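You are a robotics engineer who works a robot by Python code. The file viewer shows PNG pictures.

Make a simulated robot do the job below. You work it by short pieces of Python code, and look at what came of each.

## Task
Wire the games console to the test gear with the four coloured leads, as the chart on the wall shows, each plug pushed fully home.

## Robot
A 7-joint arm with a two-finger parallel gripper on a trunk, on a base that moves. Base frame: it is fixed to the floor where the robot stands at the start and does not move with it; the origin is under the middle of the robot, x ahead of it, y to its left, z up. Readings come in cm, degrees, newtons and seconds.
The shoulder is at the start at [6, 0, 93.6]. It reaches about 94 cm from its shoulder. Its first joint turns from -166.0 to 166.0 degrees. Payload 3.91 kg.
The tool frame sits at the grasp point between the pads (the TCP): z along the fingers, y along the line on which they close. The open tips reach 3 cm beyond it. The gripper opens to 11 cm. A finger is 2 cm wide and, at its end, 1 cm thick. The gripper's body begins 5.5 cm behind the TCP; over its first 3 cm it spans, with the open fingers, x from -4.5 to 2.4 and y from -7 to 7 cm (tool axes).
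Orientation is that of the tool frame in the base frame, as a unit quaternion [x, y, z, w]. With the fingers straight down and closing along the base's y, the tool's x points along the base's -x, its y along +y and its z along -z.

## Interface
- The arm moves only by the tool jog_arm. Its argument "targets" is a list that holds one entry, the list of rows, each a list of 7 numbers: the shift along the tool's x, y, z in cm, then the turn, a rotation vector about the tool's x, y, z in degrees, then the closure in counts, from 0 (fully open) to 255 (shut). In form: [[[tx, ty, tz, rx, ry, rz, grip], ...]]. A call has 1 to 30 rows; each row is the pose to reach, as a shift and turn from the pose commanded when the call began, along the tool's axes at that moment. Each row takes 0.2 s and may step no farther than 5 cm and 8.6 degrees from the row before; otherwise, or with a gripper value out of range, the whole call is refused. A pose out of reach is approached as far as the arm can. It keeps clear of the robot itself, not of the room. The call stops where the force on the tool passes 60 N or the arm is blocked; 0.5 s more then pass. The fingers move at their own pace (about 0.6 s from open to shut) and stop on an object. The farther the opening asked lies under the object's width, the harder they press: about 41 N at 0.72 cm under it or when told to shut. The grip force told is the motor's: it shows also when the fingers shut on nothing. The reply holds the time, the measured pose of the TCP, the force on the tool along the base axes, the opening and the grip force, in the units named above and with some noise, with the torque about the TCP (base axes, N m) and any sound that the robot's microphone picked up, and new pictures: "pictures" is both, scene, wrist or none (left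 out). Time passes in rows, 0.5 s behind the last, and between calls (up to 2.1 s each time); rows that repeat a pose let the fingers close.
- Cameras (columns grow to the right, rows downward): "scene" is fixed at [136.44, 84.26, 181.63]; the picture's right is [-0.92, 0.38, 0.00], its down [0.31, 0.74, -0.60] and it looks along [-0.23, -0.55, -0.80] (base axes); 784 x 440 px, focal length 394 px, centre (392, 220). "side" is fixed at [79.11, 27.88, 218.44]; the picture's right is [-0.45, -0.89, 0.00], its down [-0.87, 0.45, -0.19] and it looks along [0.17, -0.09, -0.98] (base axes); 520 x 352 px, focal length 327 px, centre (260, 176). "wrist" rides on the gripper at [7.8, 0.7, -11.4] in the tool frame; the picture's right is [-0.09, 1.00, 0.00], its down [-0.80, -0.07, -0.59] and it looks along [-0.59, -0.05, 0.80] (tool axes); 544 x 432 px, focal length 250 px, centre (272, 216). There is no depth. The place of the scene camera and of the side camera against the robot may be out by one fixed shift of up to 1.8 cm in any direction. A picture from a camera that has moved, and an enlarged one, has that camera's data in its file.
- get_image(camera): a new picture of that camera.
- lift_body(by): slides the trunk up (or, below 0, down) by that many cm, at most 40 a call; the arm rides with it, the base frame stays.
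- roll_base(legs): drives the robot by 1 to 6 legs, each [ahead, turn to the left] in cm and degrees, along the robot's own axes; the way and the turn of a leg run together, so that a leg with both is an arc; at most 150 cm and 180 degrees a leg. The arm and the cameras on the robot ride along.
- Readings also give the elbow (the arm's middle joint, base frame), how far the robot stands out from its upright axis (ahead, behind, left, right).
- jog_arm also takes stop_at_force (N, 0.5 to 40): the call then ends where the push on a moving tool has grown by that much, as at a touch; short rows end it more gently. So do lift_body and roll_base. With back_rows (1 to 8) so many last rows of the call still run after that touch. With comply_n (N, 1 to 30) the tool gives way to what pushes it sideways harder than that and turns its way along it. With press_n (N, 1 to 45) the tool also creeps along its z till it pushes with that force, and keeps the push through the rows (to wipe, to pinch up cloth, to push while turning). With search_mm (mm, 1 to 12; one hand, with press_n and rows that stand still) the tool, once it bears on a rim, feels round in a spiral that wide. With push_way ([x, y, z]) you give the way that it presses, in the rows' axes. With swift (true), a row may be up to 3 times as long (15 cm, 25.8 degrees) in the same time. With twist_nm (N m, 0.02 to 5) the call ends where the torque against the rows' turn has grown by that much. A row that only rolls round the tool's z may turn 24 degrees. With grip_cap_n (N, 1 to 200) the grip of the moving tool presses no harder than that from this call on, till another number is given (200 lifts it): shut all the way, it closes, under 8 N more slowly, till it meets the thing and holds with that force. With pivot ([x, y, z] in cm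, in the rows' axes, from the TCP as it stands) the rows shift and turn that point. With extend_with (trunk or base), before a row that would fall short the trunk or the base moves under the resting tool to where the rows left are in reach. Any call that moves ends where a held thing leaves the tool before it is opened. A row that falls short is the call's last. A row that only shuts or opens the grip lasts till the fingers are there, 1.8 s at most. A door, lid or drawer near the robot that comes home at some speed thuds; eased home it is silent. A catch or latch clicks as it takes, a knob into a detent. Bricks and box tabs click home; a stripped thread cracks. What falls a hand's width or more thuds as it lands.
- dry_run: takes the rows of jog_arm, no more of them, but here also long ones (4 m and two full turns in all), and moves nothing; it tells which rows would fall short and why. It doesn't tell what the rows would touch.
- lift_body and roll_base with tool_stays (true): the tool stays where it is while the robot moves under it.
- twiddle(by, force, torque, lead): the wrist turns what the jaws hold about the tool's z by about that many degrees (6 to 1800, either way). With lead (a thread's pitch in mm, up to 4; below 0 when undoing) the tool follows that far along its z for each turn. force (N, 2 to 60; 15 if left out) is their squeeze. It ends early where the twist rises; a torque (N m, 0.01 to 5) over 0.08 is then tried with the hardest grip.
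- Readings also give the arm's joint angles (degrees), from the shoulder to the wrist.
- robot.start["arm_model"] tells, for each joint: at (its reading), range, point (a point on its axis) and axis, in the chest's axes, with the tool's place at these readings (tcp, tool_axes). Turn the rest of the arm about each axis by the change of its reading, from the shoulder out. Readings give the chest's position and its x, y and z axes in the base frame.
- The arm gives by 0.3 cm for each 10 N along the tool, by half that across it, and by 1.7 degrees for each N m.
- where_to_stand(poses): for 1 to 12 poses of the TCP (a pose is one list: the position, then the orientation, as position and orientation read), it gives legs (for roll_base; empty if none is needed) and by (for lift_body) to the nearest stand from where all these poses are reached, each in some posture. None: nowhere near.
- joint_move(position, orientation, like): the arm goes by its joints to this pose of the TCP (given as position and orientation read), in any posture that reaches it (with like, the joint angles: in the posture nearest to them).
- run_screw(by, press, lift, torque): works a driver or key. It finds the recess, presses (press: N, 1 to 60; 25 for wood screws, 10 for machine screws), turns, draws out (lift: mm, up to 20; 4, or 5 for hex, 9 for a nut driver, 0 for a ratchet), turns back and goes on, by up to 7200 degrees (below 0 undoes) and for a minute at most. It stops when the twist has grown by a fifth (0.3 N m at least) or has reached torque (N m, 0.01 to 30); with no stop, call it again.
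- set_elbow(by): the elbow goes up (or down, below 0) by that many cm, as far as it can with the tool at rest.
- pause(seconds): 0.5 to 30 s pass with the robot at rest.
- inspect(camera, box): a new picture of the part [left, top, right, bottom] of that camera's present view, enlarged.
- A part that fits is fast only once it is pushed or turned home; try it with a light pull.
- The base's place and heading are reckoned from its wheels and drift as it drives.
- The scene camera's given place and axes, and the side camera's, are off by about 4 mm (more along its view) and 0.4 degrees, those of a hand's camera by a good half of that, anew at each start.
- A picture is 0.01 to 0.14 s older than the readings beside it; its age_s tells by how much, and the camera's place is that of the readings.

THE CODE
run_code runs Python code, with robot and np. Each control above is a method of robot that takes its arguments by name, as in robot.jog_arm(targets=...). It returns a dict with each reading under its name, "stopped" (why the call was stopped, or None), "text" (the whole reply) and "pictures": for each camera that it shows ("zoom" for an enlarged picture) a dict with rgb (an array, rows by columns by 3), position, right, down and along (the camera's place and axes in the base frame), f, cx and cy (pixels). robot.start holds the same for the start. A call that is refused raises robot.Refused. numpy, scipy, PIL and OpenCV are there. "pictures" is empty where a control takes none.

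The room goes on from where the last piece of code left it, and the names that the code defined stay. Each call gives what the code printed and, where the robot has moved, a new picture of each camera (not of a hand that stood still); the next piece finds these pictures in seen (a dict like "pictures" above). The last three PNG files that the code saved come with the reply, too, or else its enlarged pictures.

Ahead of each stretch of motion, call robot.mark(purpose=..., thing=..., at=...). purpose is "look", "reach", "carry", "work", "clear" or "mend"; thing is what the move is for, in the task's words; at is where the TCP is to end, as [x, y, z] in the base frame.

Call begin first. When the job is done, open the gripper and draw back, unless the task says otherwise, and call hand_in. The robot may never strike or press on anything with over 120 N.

Request:
begin()

```text
The code runs in /workdir/runs/start0.
time_s: 0.0
position: [32.31, -29.13, 100.05]
orientation: [0.0, 1.0, 0.0, 0.001]
wrist_force: [0.7, 0.4, -0.4]
torque: [-0.04, -0.02, 0.02]
gripper_width: 11.03
grip_force: 0.0
joint angles: [53.5, 3.5, 6.3, 110.7, -0.5, 65.9, -47.0]
elbow: [10.14, -4.5, 131.41]
trunk travel left (down, up): [-38.1, 22.9]
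robot x, y, heading: [-0.05, 0.14, 0.1]
stands out: [37.8, 25.1, 25.8, 36.2]
chest position: [-0.3, 0.01, 93.58]
chest axes: [[1.0, 0.0, 0.0039], [0.0, 1.0, 0.0], [-0.0039, 0.0, 1.0]]
at 0 s; pictures: scene, wrist, side
```

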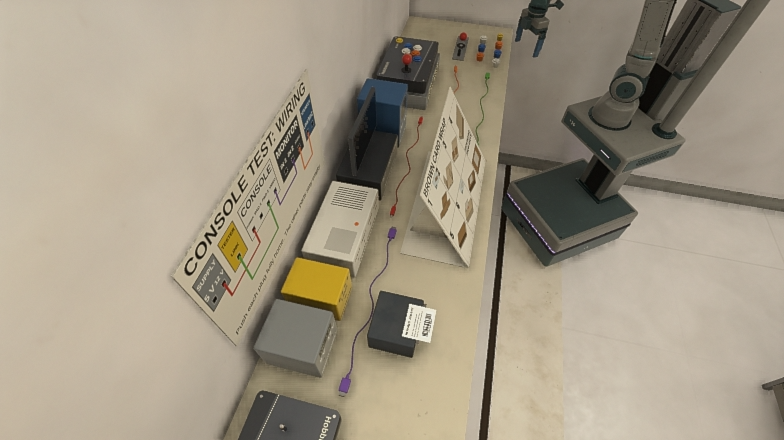

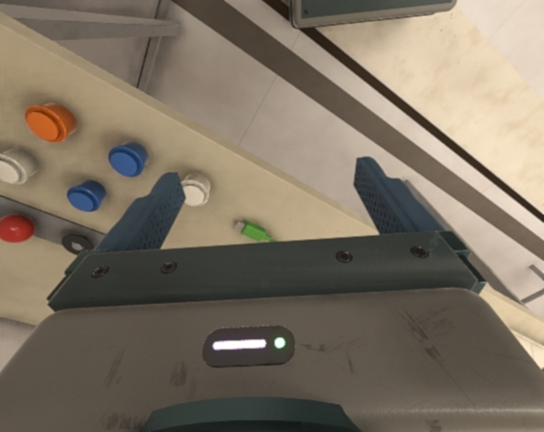

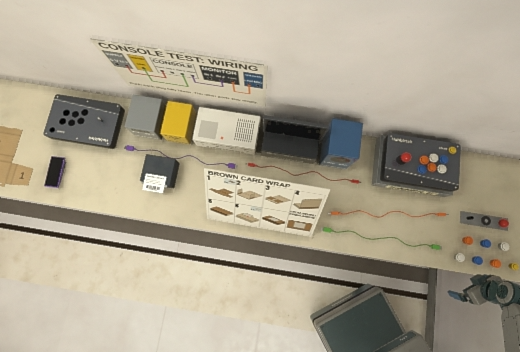

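```python
from PIL import Image
import json
print(robot.start.keys())
print(robot.start['arm_model'])
def save(p,name):
    Image.fromarray(p['rgb']).save(name)
r=robot.inspect(camera='side',box=[85,30,275,115]); save(r['pictures']['zoom'],'a.png'); print(r['text'])
print({k:v for k,v in r['pictures']['zoom'].items() if k!='rgb'})
r=robot.inspect(camera='scene',box=[160,60,340,350]); save(r['pictures']['zoom'],'b.png')
r=robot.inspect(camera='side',box=[110,85,380,205]); save(r['pictures']['zoom'],'c.png')
```

```text
dict_keys(['stopped', 'text', 'time_s', 'position', 'orientation', 'wrist_force', 'torque', 'gripper_width', 'grip_force', 'joint angles', 'elbow', 'trunk travel left (down, up)', 'robot x, y, heading', 'stands out', 'chest position', 'chest axes', 'pictures', 'arm_model'])
{'at': [53.53, 3.51, 6.27, 110.73, -0.55, 65.9, -47.05], 'range': [[-164.0, 164.0], [-84.0, 118.0], [-147.0, 147.0], [2.0, 147.0], [-164.0, 164.0], [-115.0, 115.0], [-172.0, 172.0]], 'point': [[6.31, 0.0, -16.09], [6.37, 0.0, -0.09], [6.83, -0.56, 11.28], [10.46, -4.64, 37.59], [18.44, -13.28, 36.41], [33.18, -29.18, 26.59], [33.14, -29.17, 19.59]], 'axis': [[-0.0039, 0.0, -1.0], [0.8041, 0.5944, -0.0032], [0.0403, -0.0492, 0.998], [0.7345, 0.6786, 0.0038], [0.6193, -0.668, -0.4126], [0.7318, 0.6815, -0.0049], [-0.0068, 0.0001, -1.0]], 'slides': [False, False, False, False, False, False, False], 'tcp': [33.04, -29.17, 6.09], 'tool_axes': [[-1.0, -0.0001, 0.0068], [-0.0001, 1.0, 0.0001], [-0.0068, 0.0001, -1.0]]}
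2.74 times; it has an f, cx and cy of its own
{'position': array([ 79.11,  27.88, 218.44]), 'right': array([-0.4542, -0.8909,  0.    ]), 'down': array([-0.8739,  0.4455, -0.1942]), 'along': array([ 0.1731, -0.0882, -0.981 ]), 'f': 894.9, 'cx': 478.9, 'cy': 459.3, 'age_s': 0.048}
at 0 s; pictures: a.png, b.png, c.png
```

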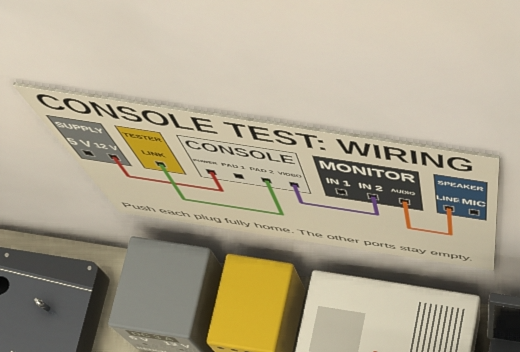

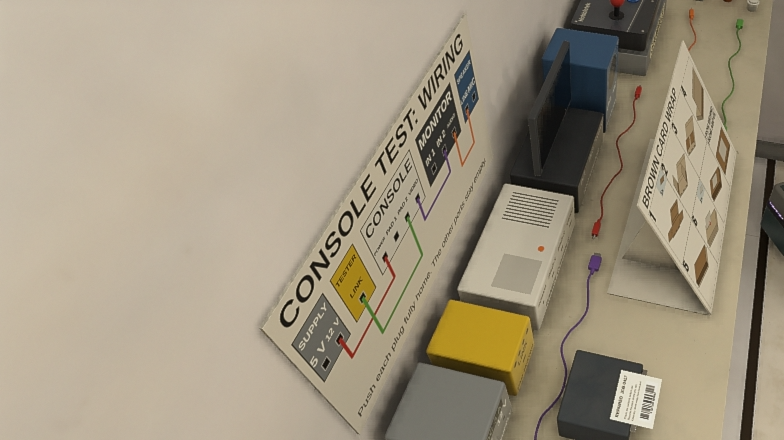

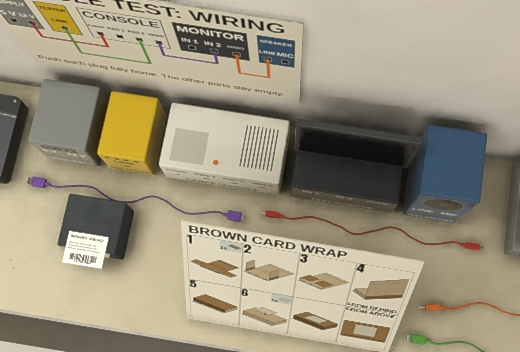

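```python
Z={}
def zoom(cam,box,name,scale=2):
    r=robot.inspect(camera=cam,box=box); p=r['pictures']['zoom']; Z[name]=p
    im=Image.fromarray(p['rgb']); 
    if scale!=1: im=im.resize((im.width*scale,im.height*scale),Image.LANCZOS)
    im.save(name+'.png'); p['scale']=scale
    print(name,p['rgb'].shape,p['f'],p['cx'],p['cy'])
    return p
zoom('side',[95,40,185,100],'a');zoom('side',[180,50,270,110],'b');zoom('side',[118,110,208,170],'c')
```

```text
a (352, 520, 3) 1889.1 953.3 788.4
b (352, 520, 3) 1889.1 462.2 730.7
c (352, 520, 3) 1889.1 820.4 384.0
at 0 s; pictures: a.png, b.png, c.png
```

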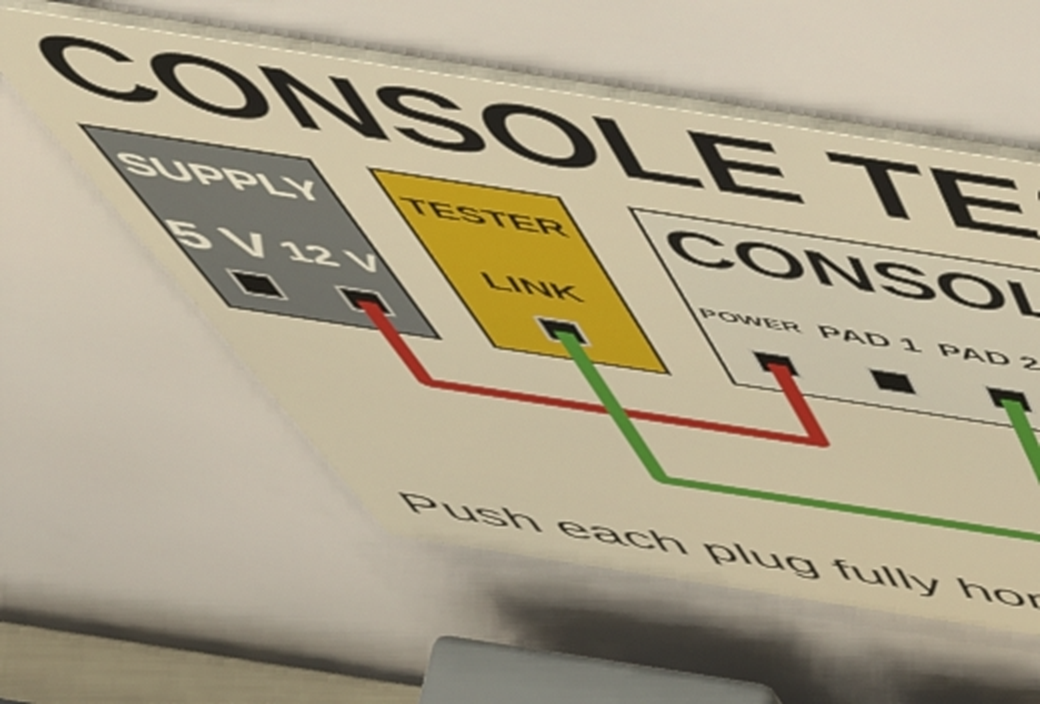

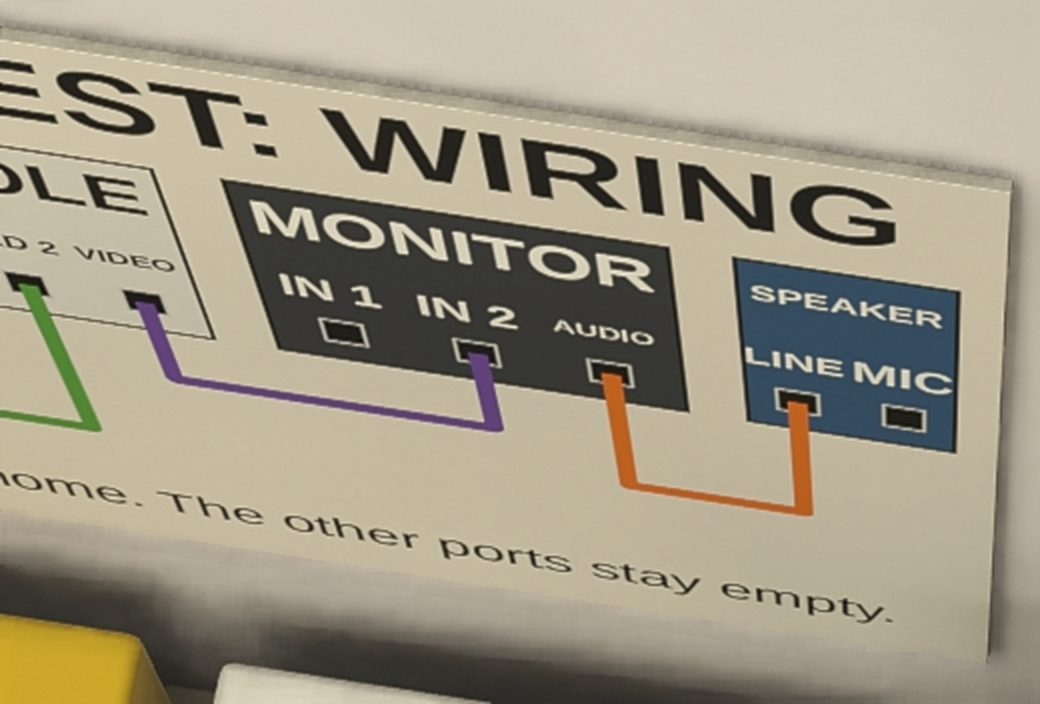

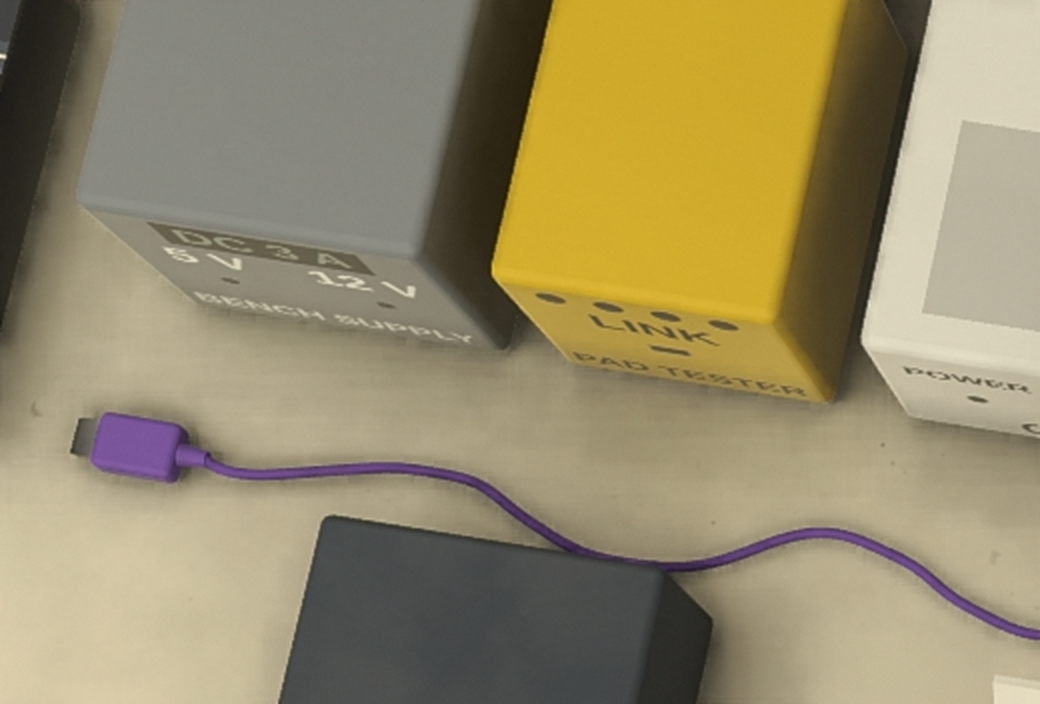

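```python
Z['c1']=Z['c']
zoom('side',[185,120,275,180],'c2');zoom('side',[275,130,365,190],'c3');zoom('side',[315,185,450,275],'c4')
```

```text
c2 (352, 520, 3) 1889.1 433.3 326.2
c3 (352, 520, 3) 1889.1 -86.7 268.4
c4 (352, 520, 3) 1259.4 -211.9 -32.0
at 0 s; pictures: c2.png, c3.png, c4.png
```

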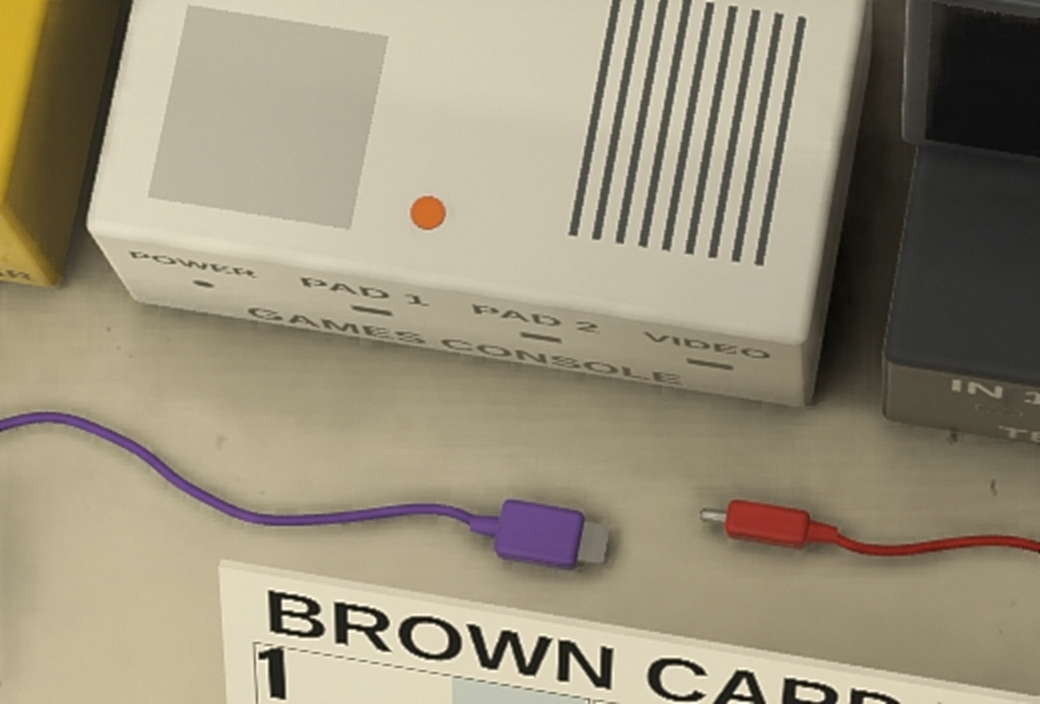

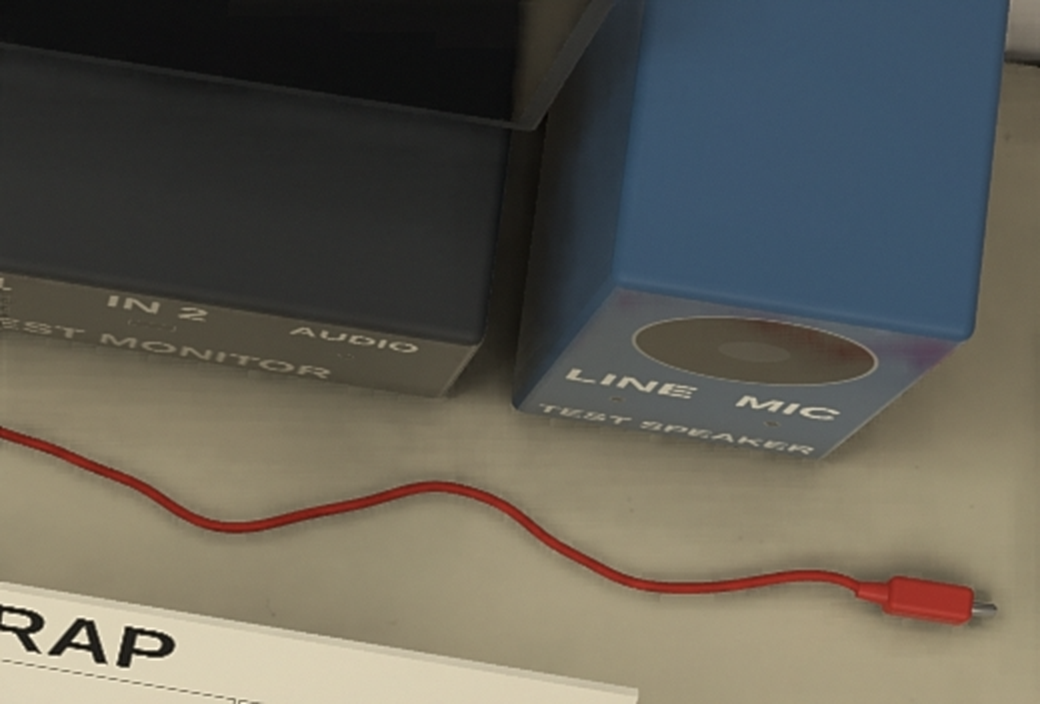

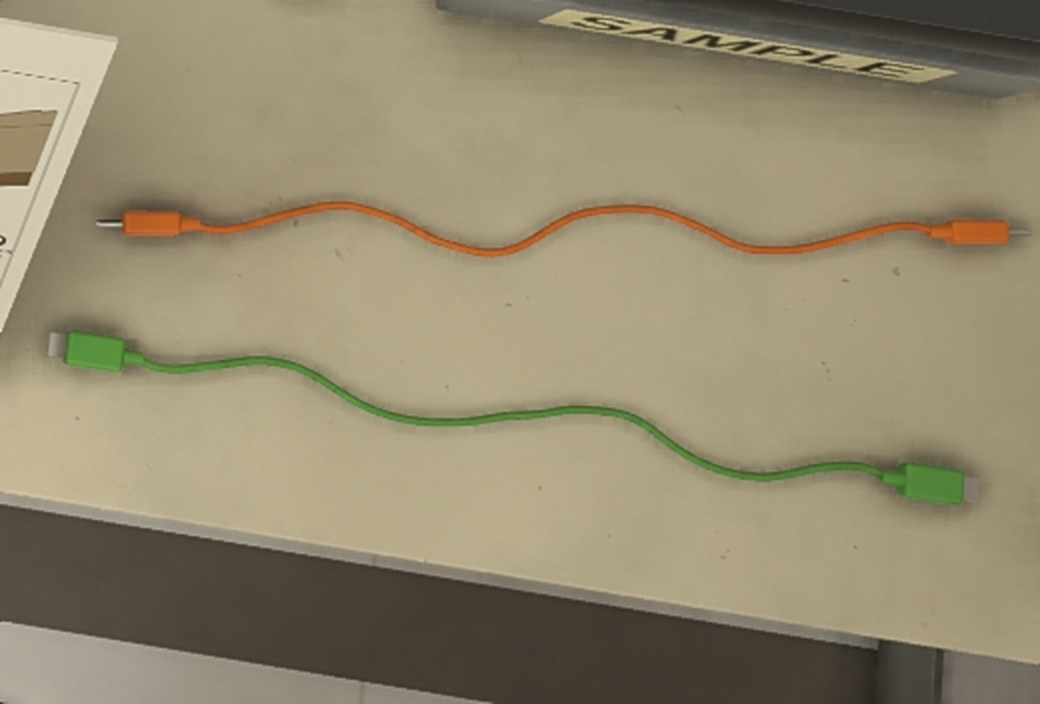

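```python
zoom('scene',[270,310,430,400],'s1',1.5 and 2);zoom('scene',[310,200,470,290],'s2');zoom('scene',[340,105,500,195],'s3')
```

```text
s1 (440, 784, 3) 1927.5 597.3 -440.0
s2 (440, 784, 3) 1927.5 401.8 97.8
s3 (440, 784, 3) 1927.5 255.1 562.2
at 0 s; pictures: s1.png, s2.png, s3.png
```

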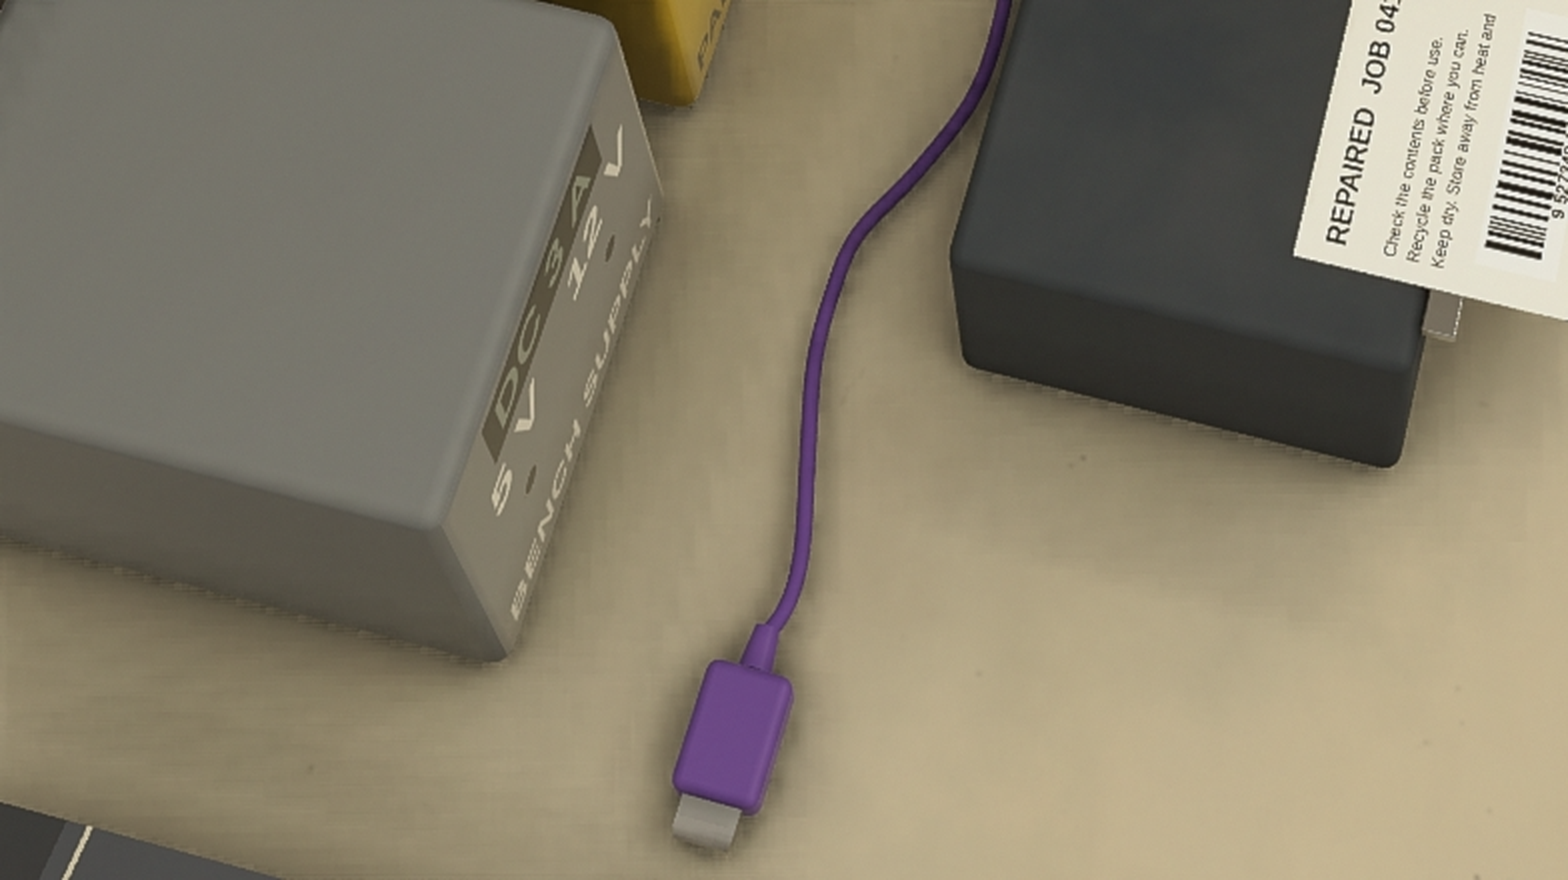

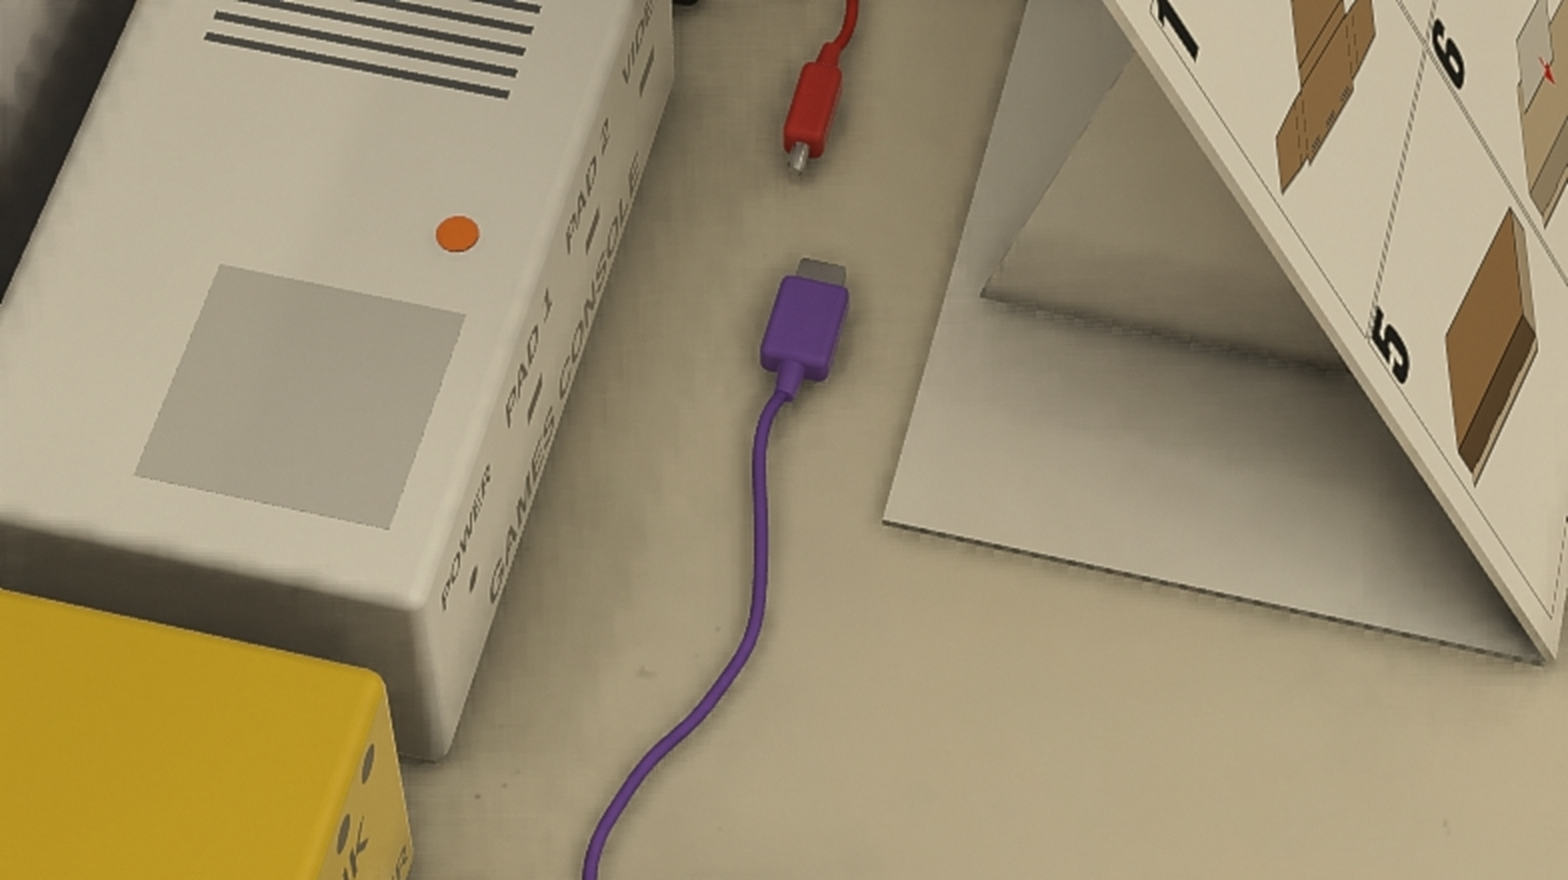

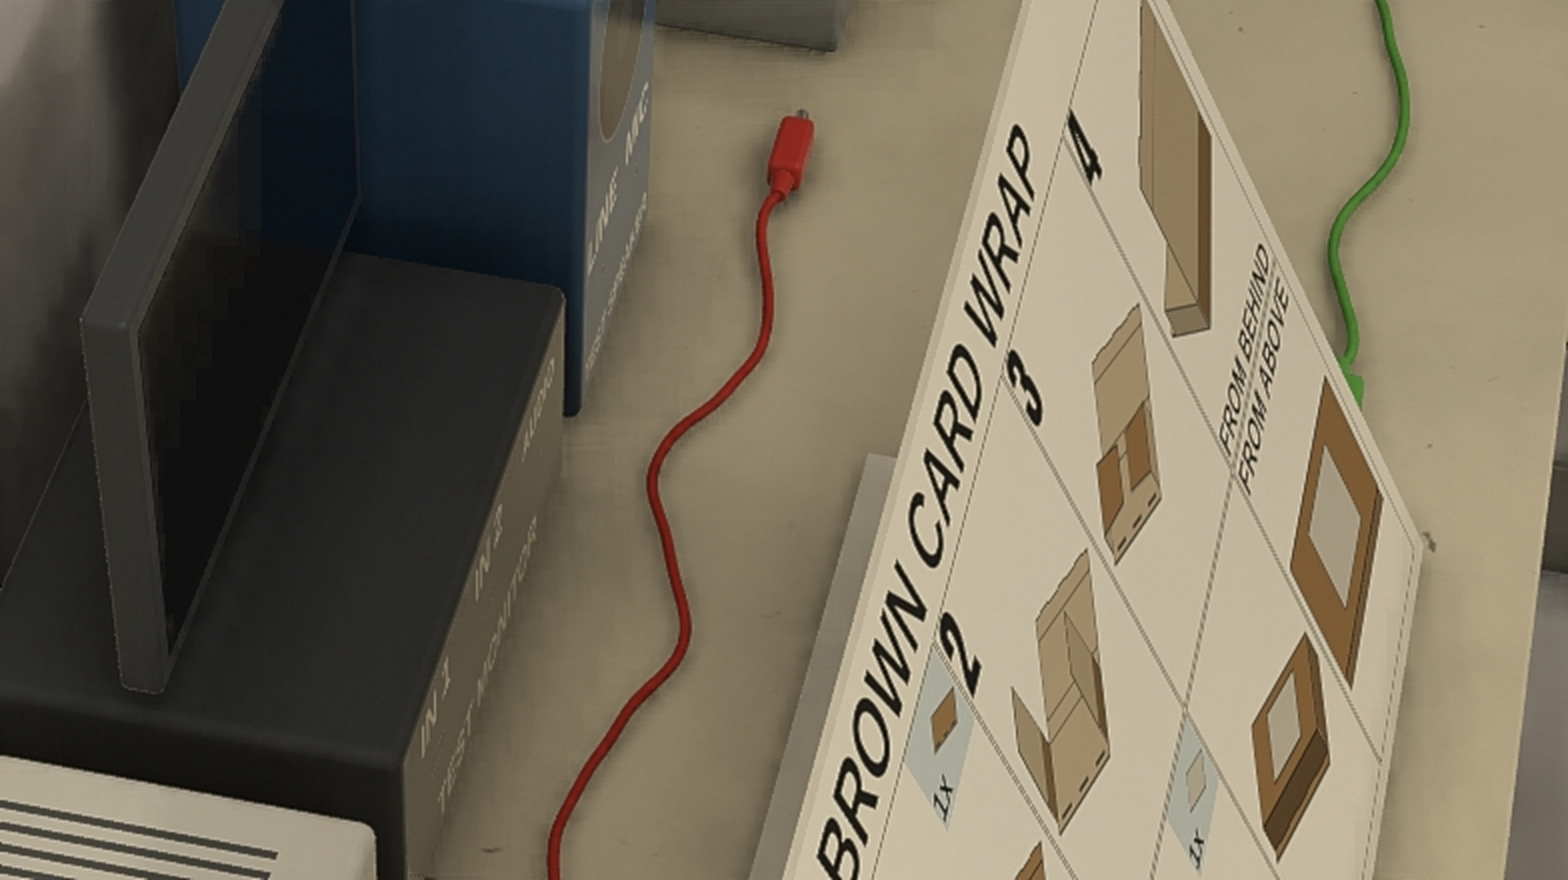

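```python
np.set_printoptions(precision=2,suppress=True,linewidth=160)
def ray(p,uv):
    if isinstance(p,str): p=Z[p]
    s=p.get('scale',1)
    u,v=uv[0]/s,uv[1]/s
    d=np.array(p['along'])+np.array(p['right'])*(u-p['cx'])/p['f']+np.array(p['down'])*(v-p['cy'])/p['f']
    return np.array(p['position'],float),d/np.linalg.norm(d)
def tri(*obs):
    A=np.zeros((3,3));b=np.zeros(3);R=[]
    for p,uv in obs:
        o,d=ray(p,uv);M=np.eye(3)-np.outer(d,d);A+=M;b+=M@o;R.append((o,M))
    x=np.linalg.solve(A,b)
    return x,[round(float(np.linalg.norm(M@(x-o))),2) for o,M in R]
def onz(p,uv,z):
    o,d=ray(p,uv);return o+d*(z-o[2])/d[2]
def proj(p,x):
    if isinstance(p,str): p=Z[p]
    s=p.get('scale',1);q=np.array(x)-p['position']
    return np.array([p['cx']+p['f']*(q@p['right'])/(q@p['along']),p['cy']+p['f']*(q@p['down'])/(q@p['along'])])*s
P={}
for n,a,b in [('5V',('c1',(231,281)),('s1',(531,479))),('12V',('c1',(387,305)),('s1',(610,248))),
 ('POWER',('c2',(203,284)),('s2',(473,579))),('PAD1',('c2',(372,311)),('s2',(535,402))),('PAD2',('c2',(541,337)),('s2',(593,233))),('VIDEO',('c2',(710,364)),('s2',(647,73))),
 ('dot',('c2',(428,212)),('s2',(457,234))),('sq1',('c2',(148,196)),('s2',(389,528))),('sq2',('c2',(351,229)),('s2',(465,315))),('sq3',('c2',(388,37)),('s2',(220,265))),
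 ('purpleA_top',('c1',(138,444)),('s1',(733,733))),('purpleB_top',('c2',(539,533)),('s2',(805,320))),
 ('redA_tip',('c2',(701,514)),('s2',(796,172))),('redB_tip',('c3',(997,609)),('s3',(803,111))),
 ('cons_botL',('c2',(135,303)),('s2',(443,760))),('sup_botL',('c1',(195,300)),('s1',(505,660))),('sup_topL',('c1',(80,203)),('s1',(438,525))),('sup_topR',('c1',(413,255)),('s1',(610,20))),
 ('lab_top1',('c1',(325,517)),('s1',(952,258))),
 ('mon_topR',('c3',(482,340)),('s3',(562,290))),
 ]:
    x,e=tri(a,b);P[n]=x;print(n,x,e)
S=robot.start['pictures'];Z['scene0']=S['scene'];Z['side0']=S['side'];Z['wrist0']=S['wrist']
for n,a,b in [('cardTL',('c2',(219,561)),('scene0',(417,195))),('cardTR',('c3',(638,689)),('scene0',(450,86))),('cardBL',('side0',(206,220)),('s2',(1553,658))),('cardBR',('side0',(313,238)),('s3',(1421,545)))]:
    x,e=tri(a,b);P[n]=x;print(n,x,e)
```

```text
5V [139.78  52.62  91.35] [0.17, 0.17]
12V [136.47  48.08  91.36] [0.17, 0.17]
POWER [123.89  31.02  91.55] [0.23, 0.23]
PAD1 [120.35  26.19  91.46] [0.22, 0.22]
PAD2 [116.8   21.36  91.52] [0.21, 0.21]
VIDEO [113.25  16.54  91.63] [0.23, 0.23]
dot [121.21  23.05  95.91] [0.23, 0.23]
sq1 [126.01  31.27  95.88] [0.2, 0.2]
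sq2 [121.89  25.63  95.8 ] [0.24, 0.24]
sq3 [127.51  21.54  95.84] [0.26, 0.26]
purpleA_top [137.31  58.7   87.76] [0.12, 0.12]
purpleB_top [111.39  24.38  88.15] [0.24, 0.24]
redA_tip [109.47  18.96  87.79] [0.21, 0.21]
redB_tip [ 81.41 -19.35  88.25] [0.29, 0.29]
cons_botL [125.95  33.59  87.15] [0.28, 0.28]
sup_botL [141.74  54.92  87.05] [0.15, 0.15]
sup_topL [141.69  54.91  97.44] [0.13, 0.13]
sup_topR [134.81  45.55  97.83] [0.22, 0.22]
lab_top1 [129.21  52.48  94.2 ] [0.17, 0.17]
mon_topR [97.01 -5.95 95.56] [0.26, 0.26]
cardTL [108.77  33.35 113.41] [0.49, 0.49]
cardTR [ 83.52   0.14 114.05] [0.19, 0.19]
cardBL [96.35 42.95 87.99] [0.47, 0.47]
cardBR [70.83  8.51 87.1 ] [0.36, 0.36]
at 0 s; pictures: none, as the robot has not moved
```

```python
zoom('scene',[470,0,630,90],'h1');zoom('side',[430,262,520,323],'h2');zoom('scene',[440,0,784,290],'h3')
```

```text
h1 (440, 784, 3) 1927.5 -380.4 1075.6
h2 (352, 520, 3) 1886.8 -980.3 -496.3
h3 (440, 784, 3) 598.2 189.2 333.8
at 0 s; pictures: h1.png, h2.png, h3.png
```

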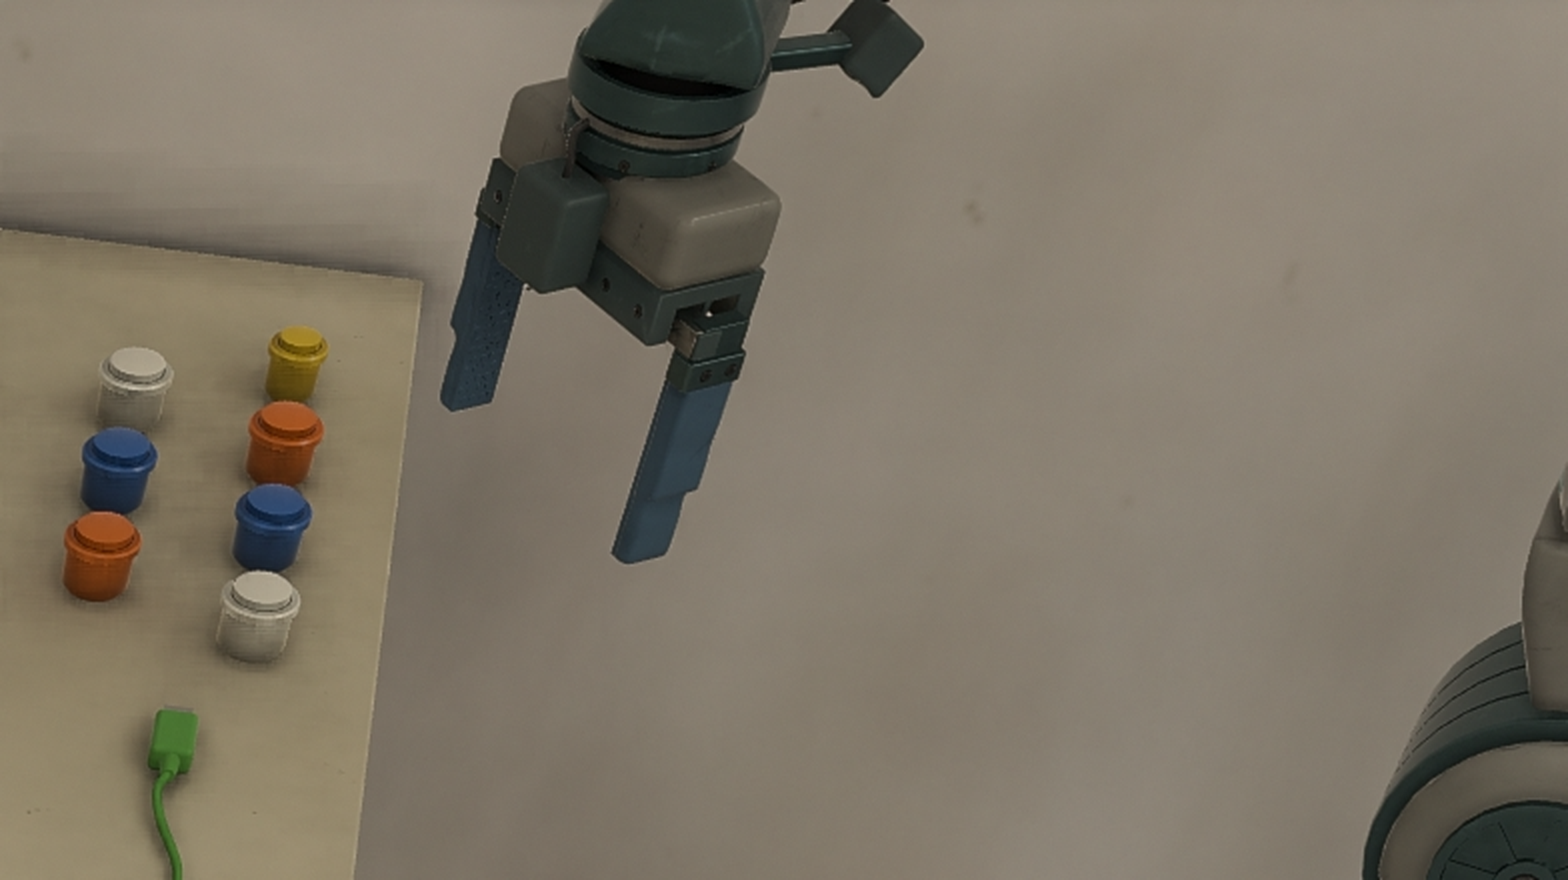

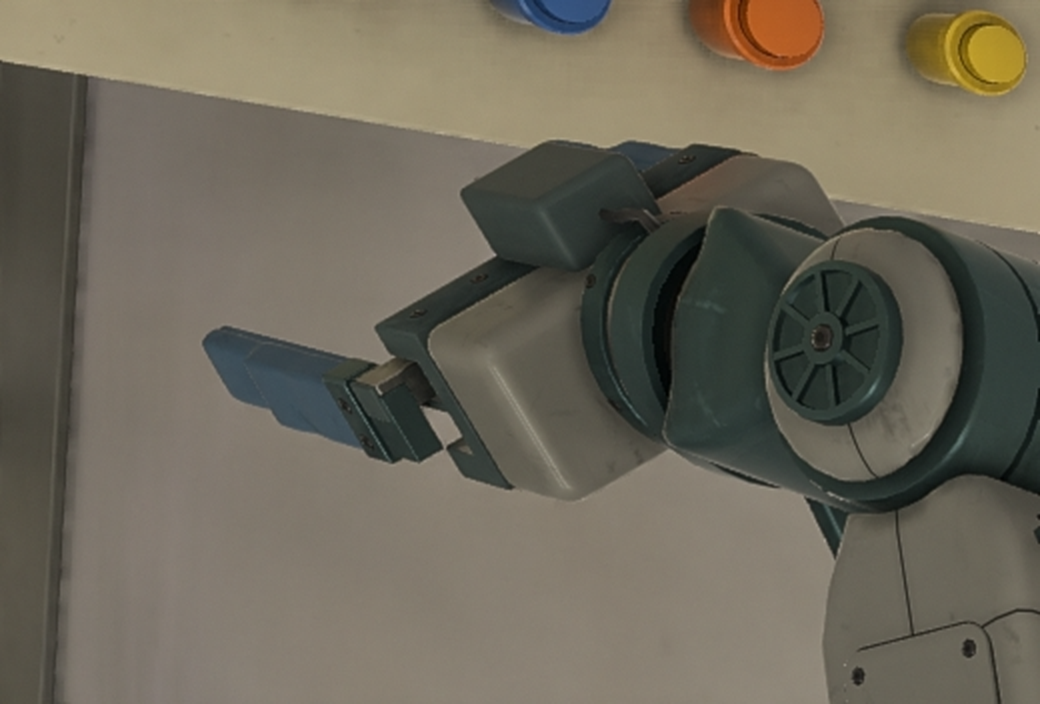

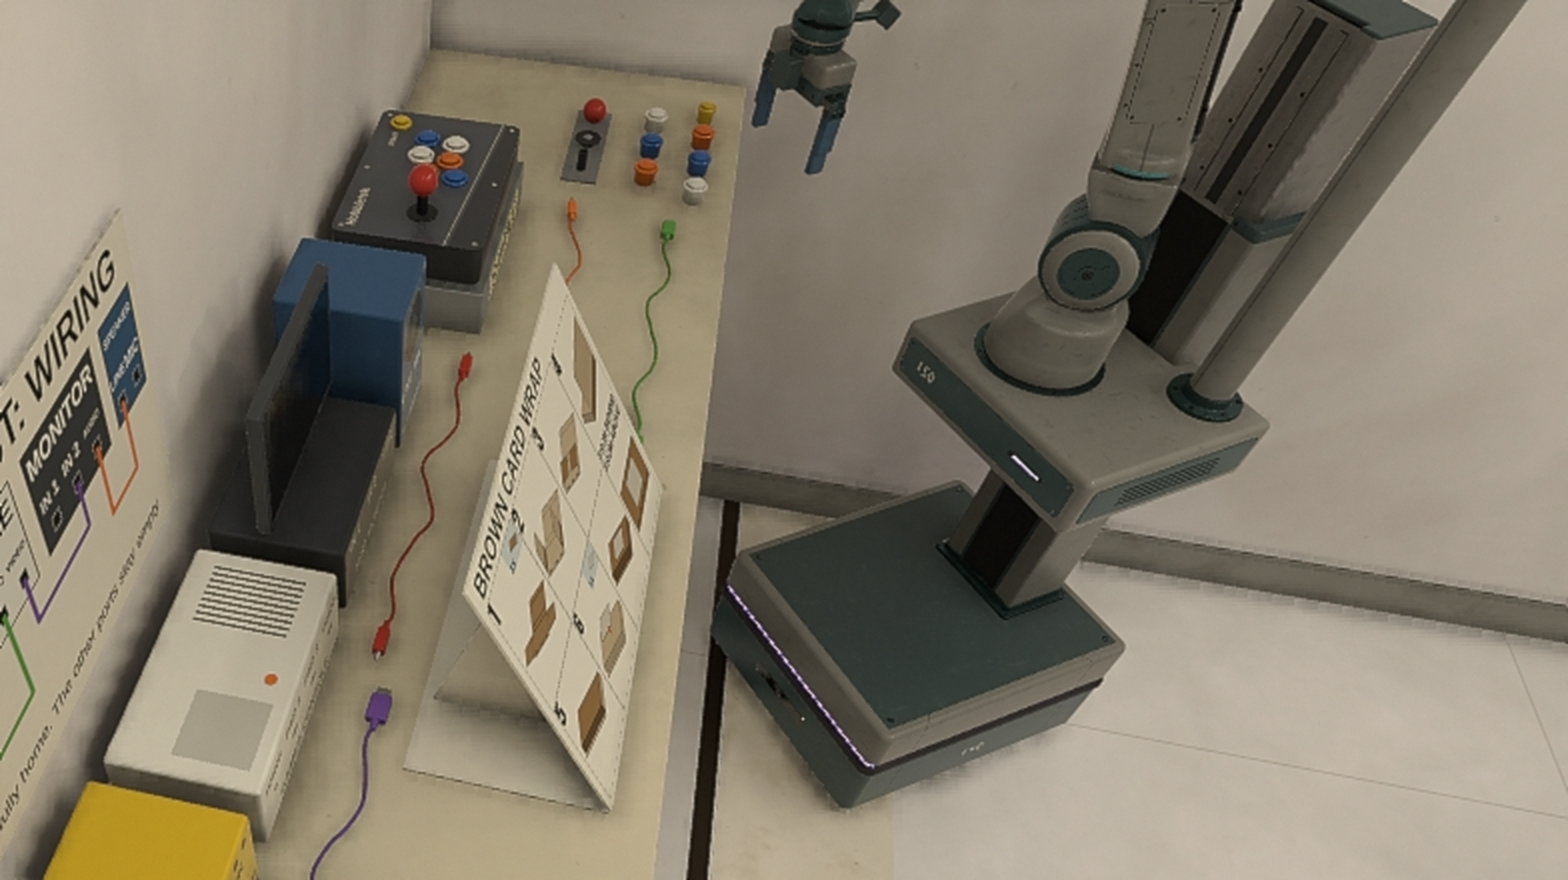

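```python
from scipy.spatial.transform import Rotation as Rot, Slerp
st=robot.start
R0=Rot.from_quat(st['orientation']).as_matrix();p0=np.array(st['position'])
for n,t in [('tcp',[0,0,0]),('cam',[7.8,.7,-11.4]),('tipL',[0,6,3]),('tipR',[0,-6,3]),('body',[-2.4,7,-5.5]),('wrist',[0,0,-20.5])]:
    x=p0+R0@np.array(t);print(n,proj('h1',x),proj('h2',x))
print({k:v for k,v in S['wrist'].items() if k!='rgb'})
print({k:v for k,v in S['scene'].items() if k!='rgb'})
def tool(x): return R0.T@(x-p0)
for n,a,b in [('fingertip outer -x',('h1',(618,560)),('h2',(207,340))),('rail corner bottom',('h1',(652,344)),('h2',(376,328))),('screw1',('h1',(705,376)),('h2',(346,405))),('screw2',('h1',(731,371)),('h2',(367,443))),
  ('railscrew1',('h1',(638,312)),('h2',(419,314))),('railscrew2',('h1',(606,285)),('h2',(479,279))),('railscrew4',('h1',(498,196)),('h2',(686,159))),('motor bottom',('h1',(540,292)),('h2',(462,190))),('motor top',('h1',(567,200)),('h2',(540,205))),('body top',('h1',(690,215)),('h2',(487,360)))]:
    x,e=tri(a,b);print(n,tool(x),e)
d=P['5V']-P['VIDEO'];print(np.degrees(np.arctan2(d[1],d[0]))-90)
```

```text
tcp [582.55 442.55] [443.94 292.05]
cam [855.31 118.59] [855.08 638.35]
tipL [649.07 591.77] [218.9 371.4]
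tipR [477.53 439.59] [545.27 185.91]
body [678.08 408.14] [312.24 357.7 ]
wrist [ 746.77 -113.97] [965.12 409.93]
{'position': array([ 24.48, -28.46, 111.46]), 'right': array([ 0.09,  1.  , -0.  ]), 'down': array([ 0.8 , -0.07,  0.6 ]), 'along': array([ 0.59, -0.05, -0.8 ]), 'f': 250.0, 'cx': 272.0, 'cy': 216.0, 'age_s': 0.042}
{'position': array([136.44,  84.26, 181.63]), 'right': array([-0.92,  0.38,  0.  ]), 'down': array([ 0.31,  0.74, -0.6 ]), 'along': array([-0.23, -0.55, -0.8 ]), 'f': 394.3, 'cx': 392.0, 'cy': 220.0, 'age_s': 0.063}
fingertip outer -x [-1.92  6.36  1.11] [0.36, 0.36]
rail corner bottom [-3.13  5.7  -7.41] [0.16, 0.16]
screw1 [-1.5  7.2 -6.6] [0.21, 0.21]
screw2 [-0.37  7.23 -6.58] [0.21, 0.21]
railscrew1 [-3.23  4.71 -8.13] [0.23, 0.23]
railscrew2 [-3.28  2.71 -8.19] [0.23, 0.23]
railscrew4 [-3.37 -4.26 -8.28] [0.26, 0.26]
motor bottom [-5.32  1.61 -7.79] [0.21, 0.21]
motor top [ -5.32   1.66 -11.24] [0.2, 0.2]
body top [ -3.     5.6  -12.07] [0.23, 0.23]
-36.33275437478034
at 0 s; pictures: none, as the robot has not moved
```

```python
import cv2
OFF=np.array([0.95,0.2,1.7])
TH=np.radians(-36.33)
RB=Rot.from_euler('z',TH).as_matrix()
def B(x): return RB.T@(np.array(x)-OFF)   # fixed-camera coords -> bench (u,v,z)
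def Bi(b): return RB@np.array(b)+OFF
for n in P: print(n,B(P[n]))
ZT=87.1
def bz(p,uv,h=0): return B(onz(p,uv,ZT+h))
def onu(p,uv,u):
    o,d=ray(p,uv);o=B(o);d=RB.T@d;return o+d*(u-o[0])/d[0]
print('edge',bz('c4',(0,492)),bz('c4',(1040,664)),bz('h3',(745,88)),bz('h3',(655,878)))
print('cardbase',bz('s2',(884,521)),bz('s3',(868,455)),bz('s2',(1545,660)),'rib',bz('s2',(982,294),.2))
UF=B(P['PAD1'])[0]
for n,p,uv in [('LINK','c1',(670,351)),('IN1','c2',(997,411)),('IN2','c3',(152,326)),('AUDIO','c3',(346,356)),('LINE','c3',(617,399)),('MIC','c3',(772,424)),('spkTL','c3',(615,283)),('spkTR','c3',(973,338)),('yelTL','c1',(495,275)),('yelTR','c1',(775,320)),('conTL','c2',(90,228)),('conTR','c2',(805,342)),('monTL','c2',(887,360))]:
    print(n,onu(p,uv,UF))
for n,p,a,b in [('orA','c4',(97,223),(182,223)),('orB','c4',(1031,232),(950,232)),('grA','c4',(49,344),(123,355)),('grB','c4',(979,489),(902,480)),('puA','c1',(73,437),(182,453)),('puB','c2',(607,544),(498,527)),('reA','c2',(701,514),(808,529)),('reB','c3',(997,609),(887,594))]:
    print(n,bz(p,a,.6),bz(p,b,.6))
print('lab',[B(onz('s1',uv,94.2)) for uv in [(952,258),(1415,365)]],[B(onz('side0',uv,94.2)) for uv in [(146,154),(175,159),(170,183),(143,191),(163,194)]])
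print('screen',B(tri(('c3',(530,128)),('h3',(327,265)))[0]),B(tri(('c2',(905,140)),('s3',(132,325)))[0]))
# camera housing
for uv in [(924,43),(877,97),(838,62),(890,0),(775,55)]:
    o,d=ray('h1',uv);o=R0.T@(o-OFF-p0);d=R0.T@d
    print([o+d*(y-o[1])/d[1] for y in (-.6,.8,2.2)])
# chest platform
print('plat',[onz('h3',uv,77.5+1.7)-OFF for uv in [(912,322),(1088,490),(1270,420)]])
print('base',[onz('h3',uv,3+1.7)-OFF for uv in [(712,640),(848,808),(1070,718)]])
print('mast',onz('h3',(1205,397),79.5)-OFF)
def topmap(pic,z,u0=35,u1=105,v0=-25,v1=150,s=8):
    vv,uu=np.meshgrid(v1-(np.arange((v1-v0)*s)+.5)/s,u1-(np.arange((u1-u0)*s)+.5)/s)
    X=np.stack([uu,vv,np.full_like(uu,z)],-1)@RB.T+OFF-pic['position']
    a=X@pic['along']
    mx=pic['cx']+pic['f']*(X@pic['right'])/a-.5;my=pic['cy']+pic['f']*(X@pic['down'])/a-.5
    im=cv2.remap(pic['rgb'],mx.astype('f4'),my.astype('f4'),cv2.INTER_CUBIC)
    return im
def fullmap(name='map',z=86,u0=35,u1=105,v0=-25,v1=150,s=9):
    out=None
    for box in [[0,40,520,352],[90,110,230,205],[200,125,340,220],[310,160,460,262]]:
        im=topmap(robot.inspect(camera='side',box=box)['pictures']['zoom'],z,u0,u1,v0,v1,s)
        if out is None: out=im
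        else:
            m=cv2.erode((im.sum(2)>0).astype('u1'),np.ones((7,7)))>0;out[m]=im[m]
    for v in range(int(np.ceil(v0/10))*10,v1,10):
        x=int((v1-v)*s);cv2.line(out,(x,0),(x,12),(0,0,255),1);cv2.putText(out,str(v),(x+2,24),0,.45,(0,0,255),1)
        for u in range(int(np.ceil(u0/10))*10,u1,10): cv2.circle(out,(x,int((u1-u)*s)),1,(0,0,255),-1)
    for u in range(int(np.ceil(u0/10))*10,u1,10): cv2.putText(out,str(u),(2,int((u1-u)*s)+4),0,.45,(0,0,255),1)
    Image.fromarray(out).save(name+'.png')
fullmap()
```

```text
5V [ 80.79 124.48  89.65]
12V [ 80.81 118.86  89.66]
POWER [80.78 97.67 89.85]
PAD1 [80.79 91.68 89.76]
PAD2 [80.8  85.68 89.82]
VIDEO [80.79 79.7  89.93]
dot [83.34 89.65 94.21]
sq1 [82.34 99.12 94.18]
sq2 [82.37 92.13 94.1 ]
sq3 [89.32 92.17 94.14]
purpleA_top [ 75.19 127.91  86.06]
purpleB_top [74.65 84.91 86.45]
redA_tip [76.31 79.4  86.09]
redB_tip [76.4  31.92 86.55]
cons_botL [ 80.92 100.96  85.45]
sup_botL [ 81.01 127.49  85.35]
sup_topL [ 80.97 127.46  95.74]
sup_topR [ 80.97 115.84  96.13]
lab_top1 [ 72.36 118.1   92.5 ]
mon_topR [81.03 51.96 93.86]
cardTL [ 67.22  90.59 111.71]
cardTR [ 66.55  48.86 112.35]
cardBL [51.53 90.96 86.29]
cardBR [51.37 48.09 85.4 ]
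edge [47.25 46.85 85.4 ] [47.33 -5.85 85.4 ] [ 48.05 -41.92  85.4 ] [47.35 96.08 85.4 ]
cardbase [71.17 90.45 85.4 ] [71.03 48.22 85.4 ] [52.13 90.46 85.4 ] rib [70.11 82.1  85.6 ]
LINK [ 80.79 108.91  88.92]
IN1 [80.79 69.61 88.81]
IN2 [80.79 62.72 88.86]
AUDIO [80.79 55.91 88.96]
LINE [80.79 46.41 88.97]
MIC [80.79 40.99 88.91]
spkTL [ 80.79  49.31 102.7 ]
spkTR [ 80.79  38.15 102.86]
yelTL [ 80.79 113.34  95.11]
yelTR [ 80.79 103.73  95.03]
conTL [ 80.79 100.91  93.86]
conTR [80.79 76.33 93.77]
monTL [80.79 73.53 93.14]
orA [61.54 43.76 86.  ] [62.25 39.42 86.  ]
orB [68.9  -3.96 86.  ] [68.22  0.18 86.  ]
grA [55.   45.43 86.  ] [55.06 41.62 86.  ]
grB [55.43 -2.02 86.  ] [55.24  1.86 86.  ]
puA [ 74.96 130.3   86.  ] [ 75.01 126.3   86.  ]
puB [74.49 82.52 86.  ] [74.48 86.45 86.  ]
reA [76.11 79.42 86.  ] [76.19 75.58 86.  ]
reB [76.22 31.8  86.  ] [76.13 35.67 86.  ]
lab [array([ 72.53, 118.08,  92.5 ]), array([ 61.59, 117.95,  92.5 ])] [array([ 72.29, 118.18,  92.5 ]), array([ 72.15, 106.51,  92.5 ]), array([ 62.51, 106.4 ,  92.5 ]), array([ 57.79, 115.96,  92.5 ]), array([ 57.89, 108.13,  92.5 ])]
screen [ 85.17  53.78 111.12] [ 85.79  73.64 109.  ]
[array([ 11.97,  -0.6 , -11.4 ]), array([ 10.55,   0.8 , -12.24]), array([  9.13,   2.2 , -13.08])]
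[array([10.55, -0.6 , -9.69]), array([  9.15,   0.8 , -10.55]), array([  7.75,   2.2 , -11.41])]
[array([  8.09,  -0.6 , -11.4 ]), array([  6.72,   0.8 , -12.24]), array([  5.35,   2.2 , -13.08])]
[array([  9.62,  -0.6 , -13.34]), array([  8.23,   0.8 , -14.16]), array([  6.84,   2.2 , -14.97])]
[array([  4.98,  -0.6 , -12.19]), array([  3.65,   0.8 , -13.02]), array([  2.31,   2.2 , -13.85])]
plat [array([ 16.92, -12.8 ,  77.5 ]), array([17.52, 21.59, 77.5 ]), array([-12.48,  20.61,  77.5 ])]
base [array([ 24.87, -19.69,   3.  ]), array([22.93, 20.21,  3.  ]), array([-24.79,  19.98,   3.  ])]
mast [-7.8  14.35 77.8 ]
at 0 s; pictures: map.png
```

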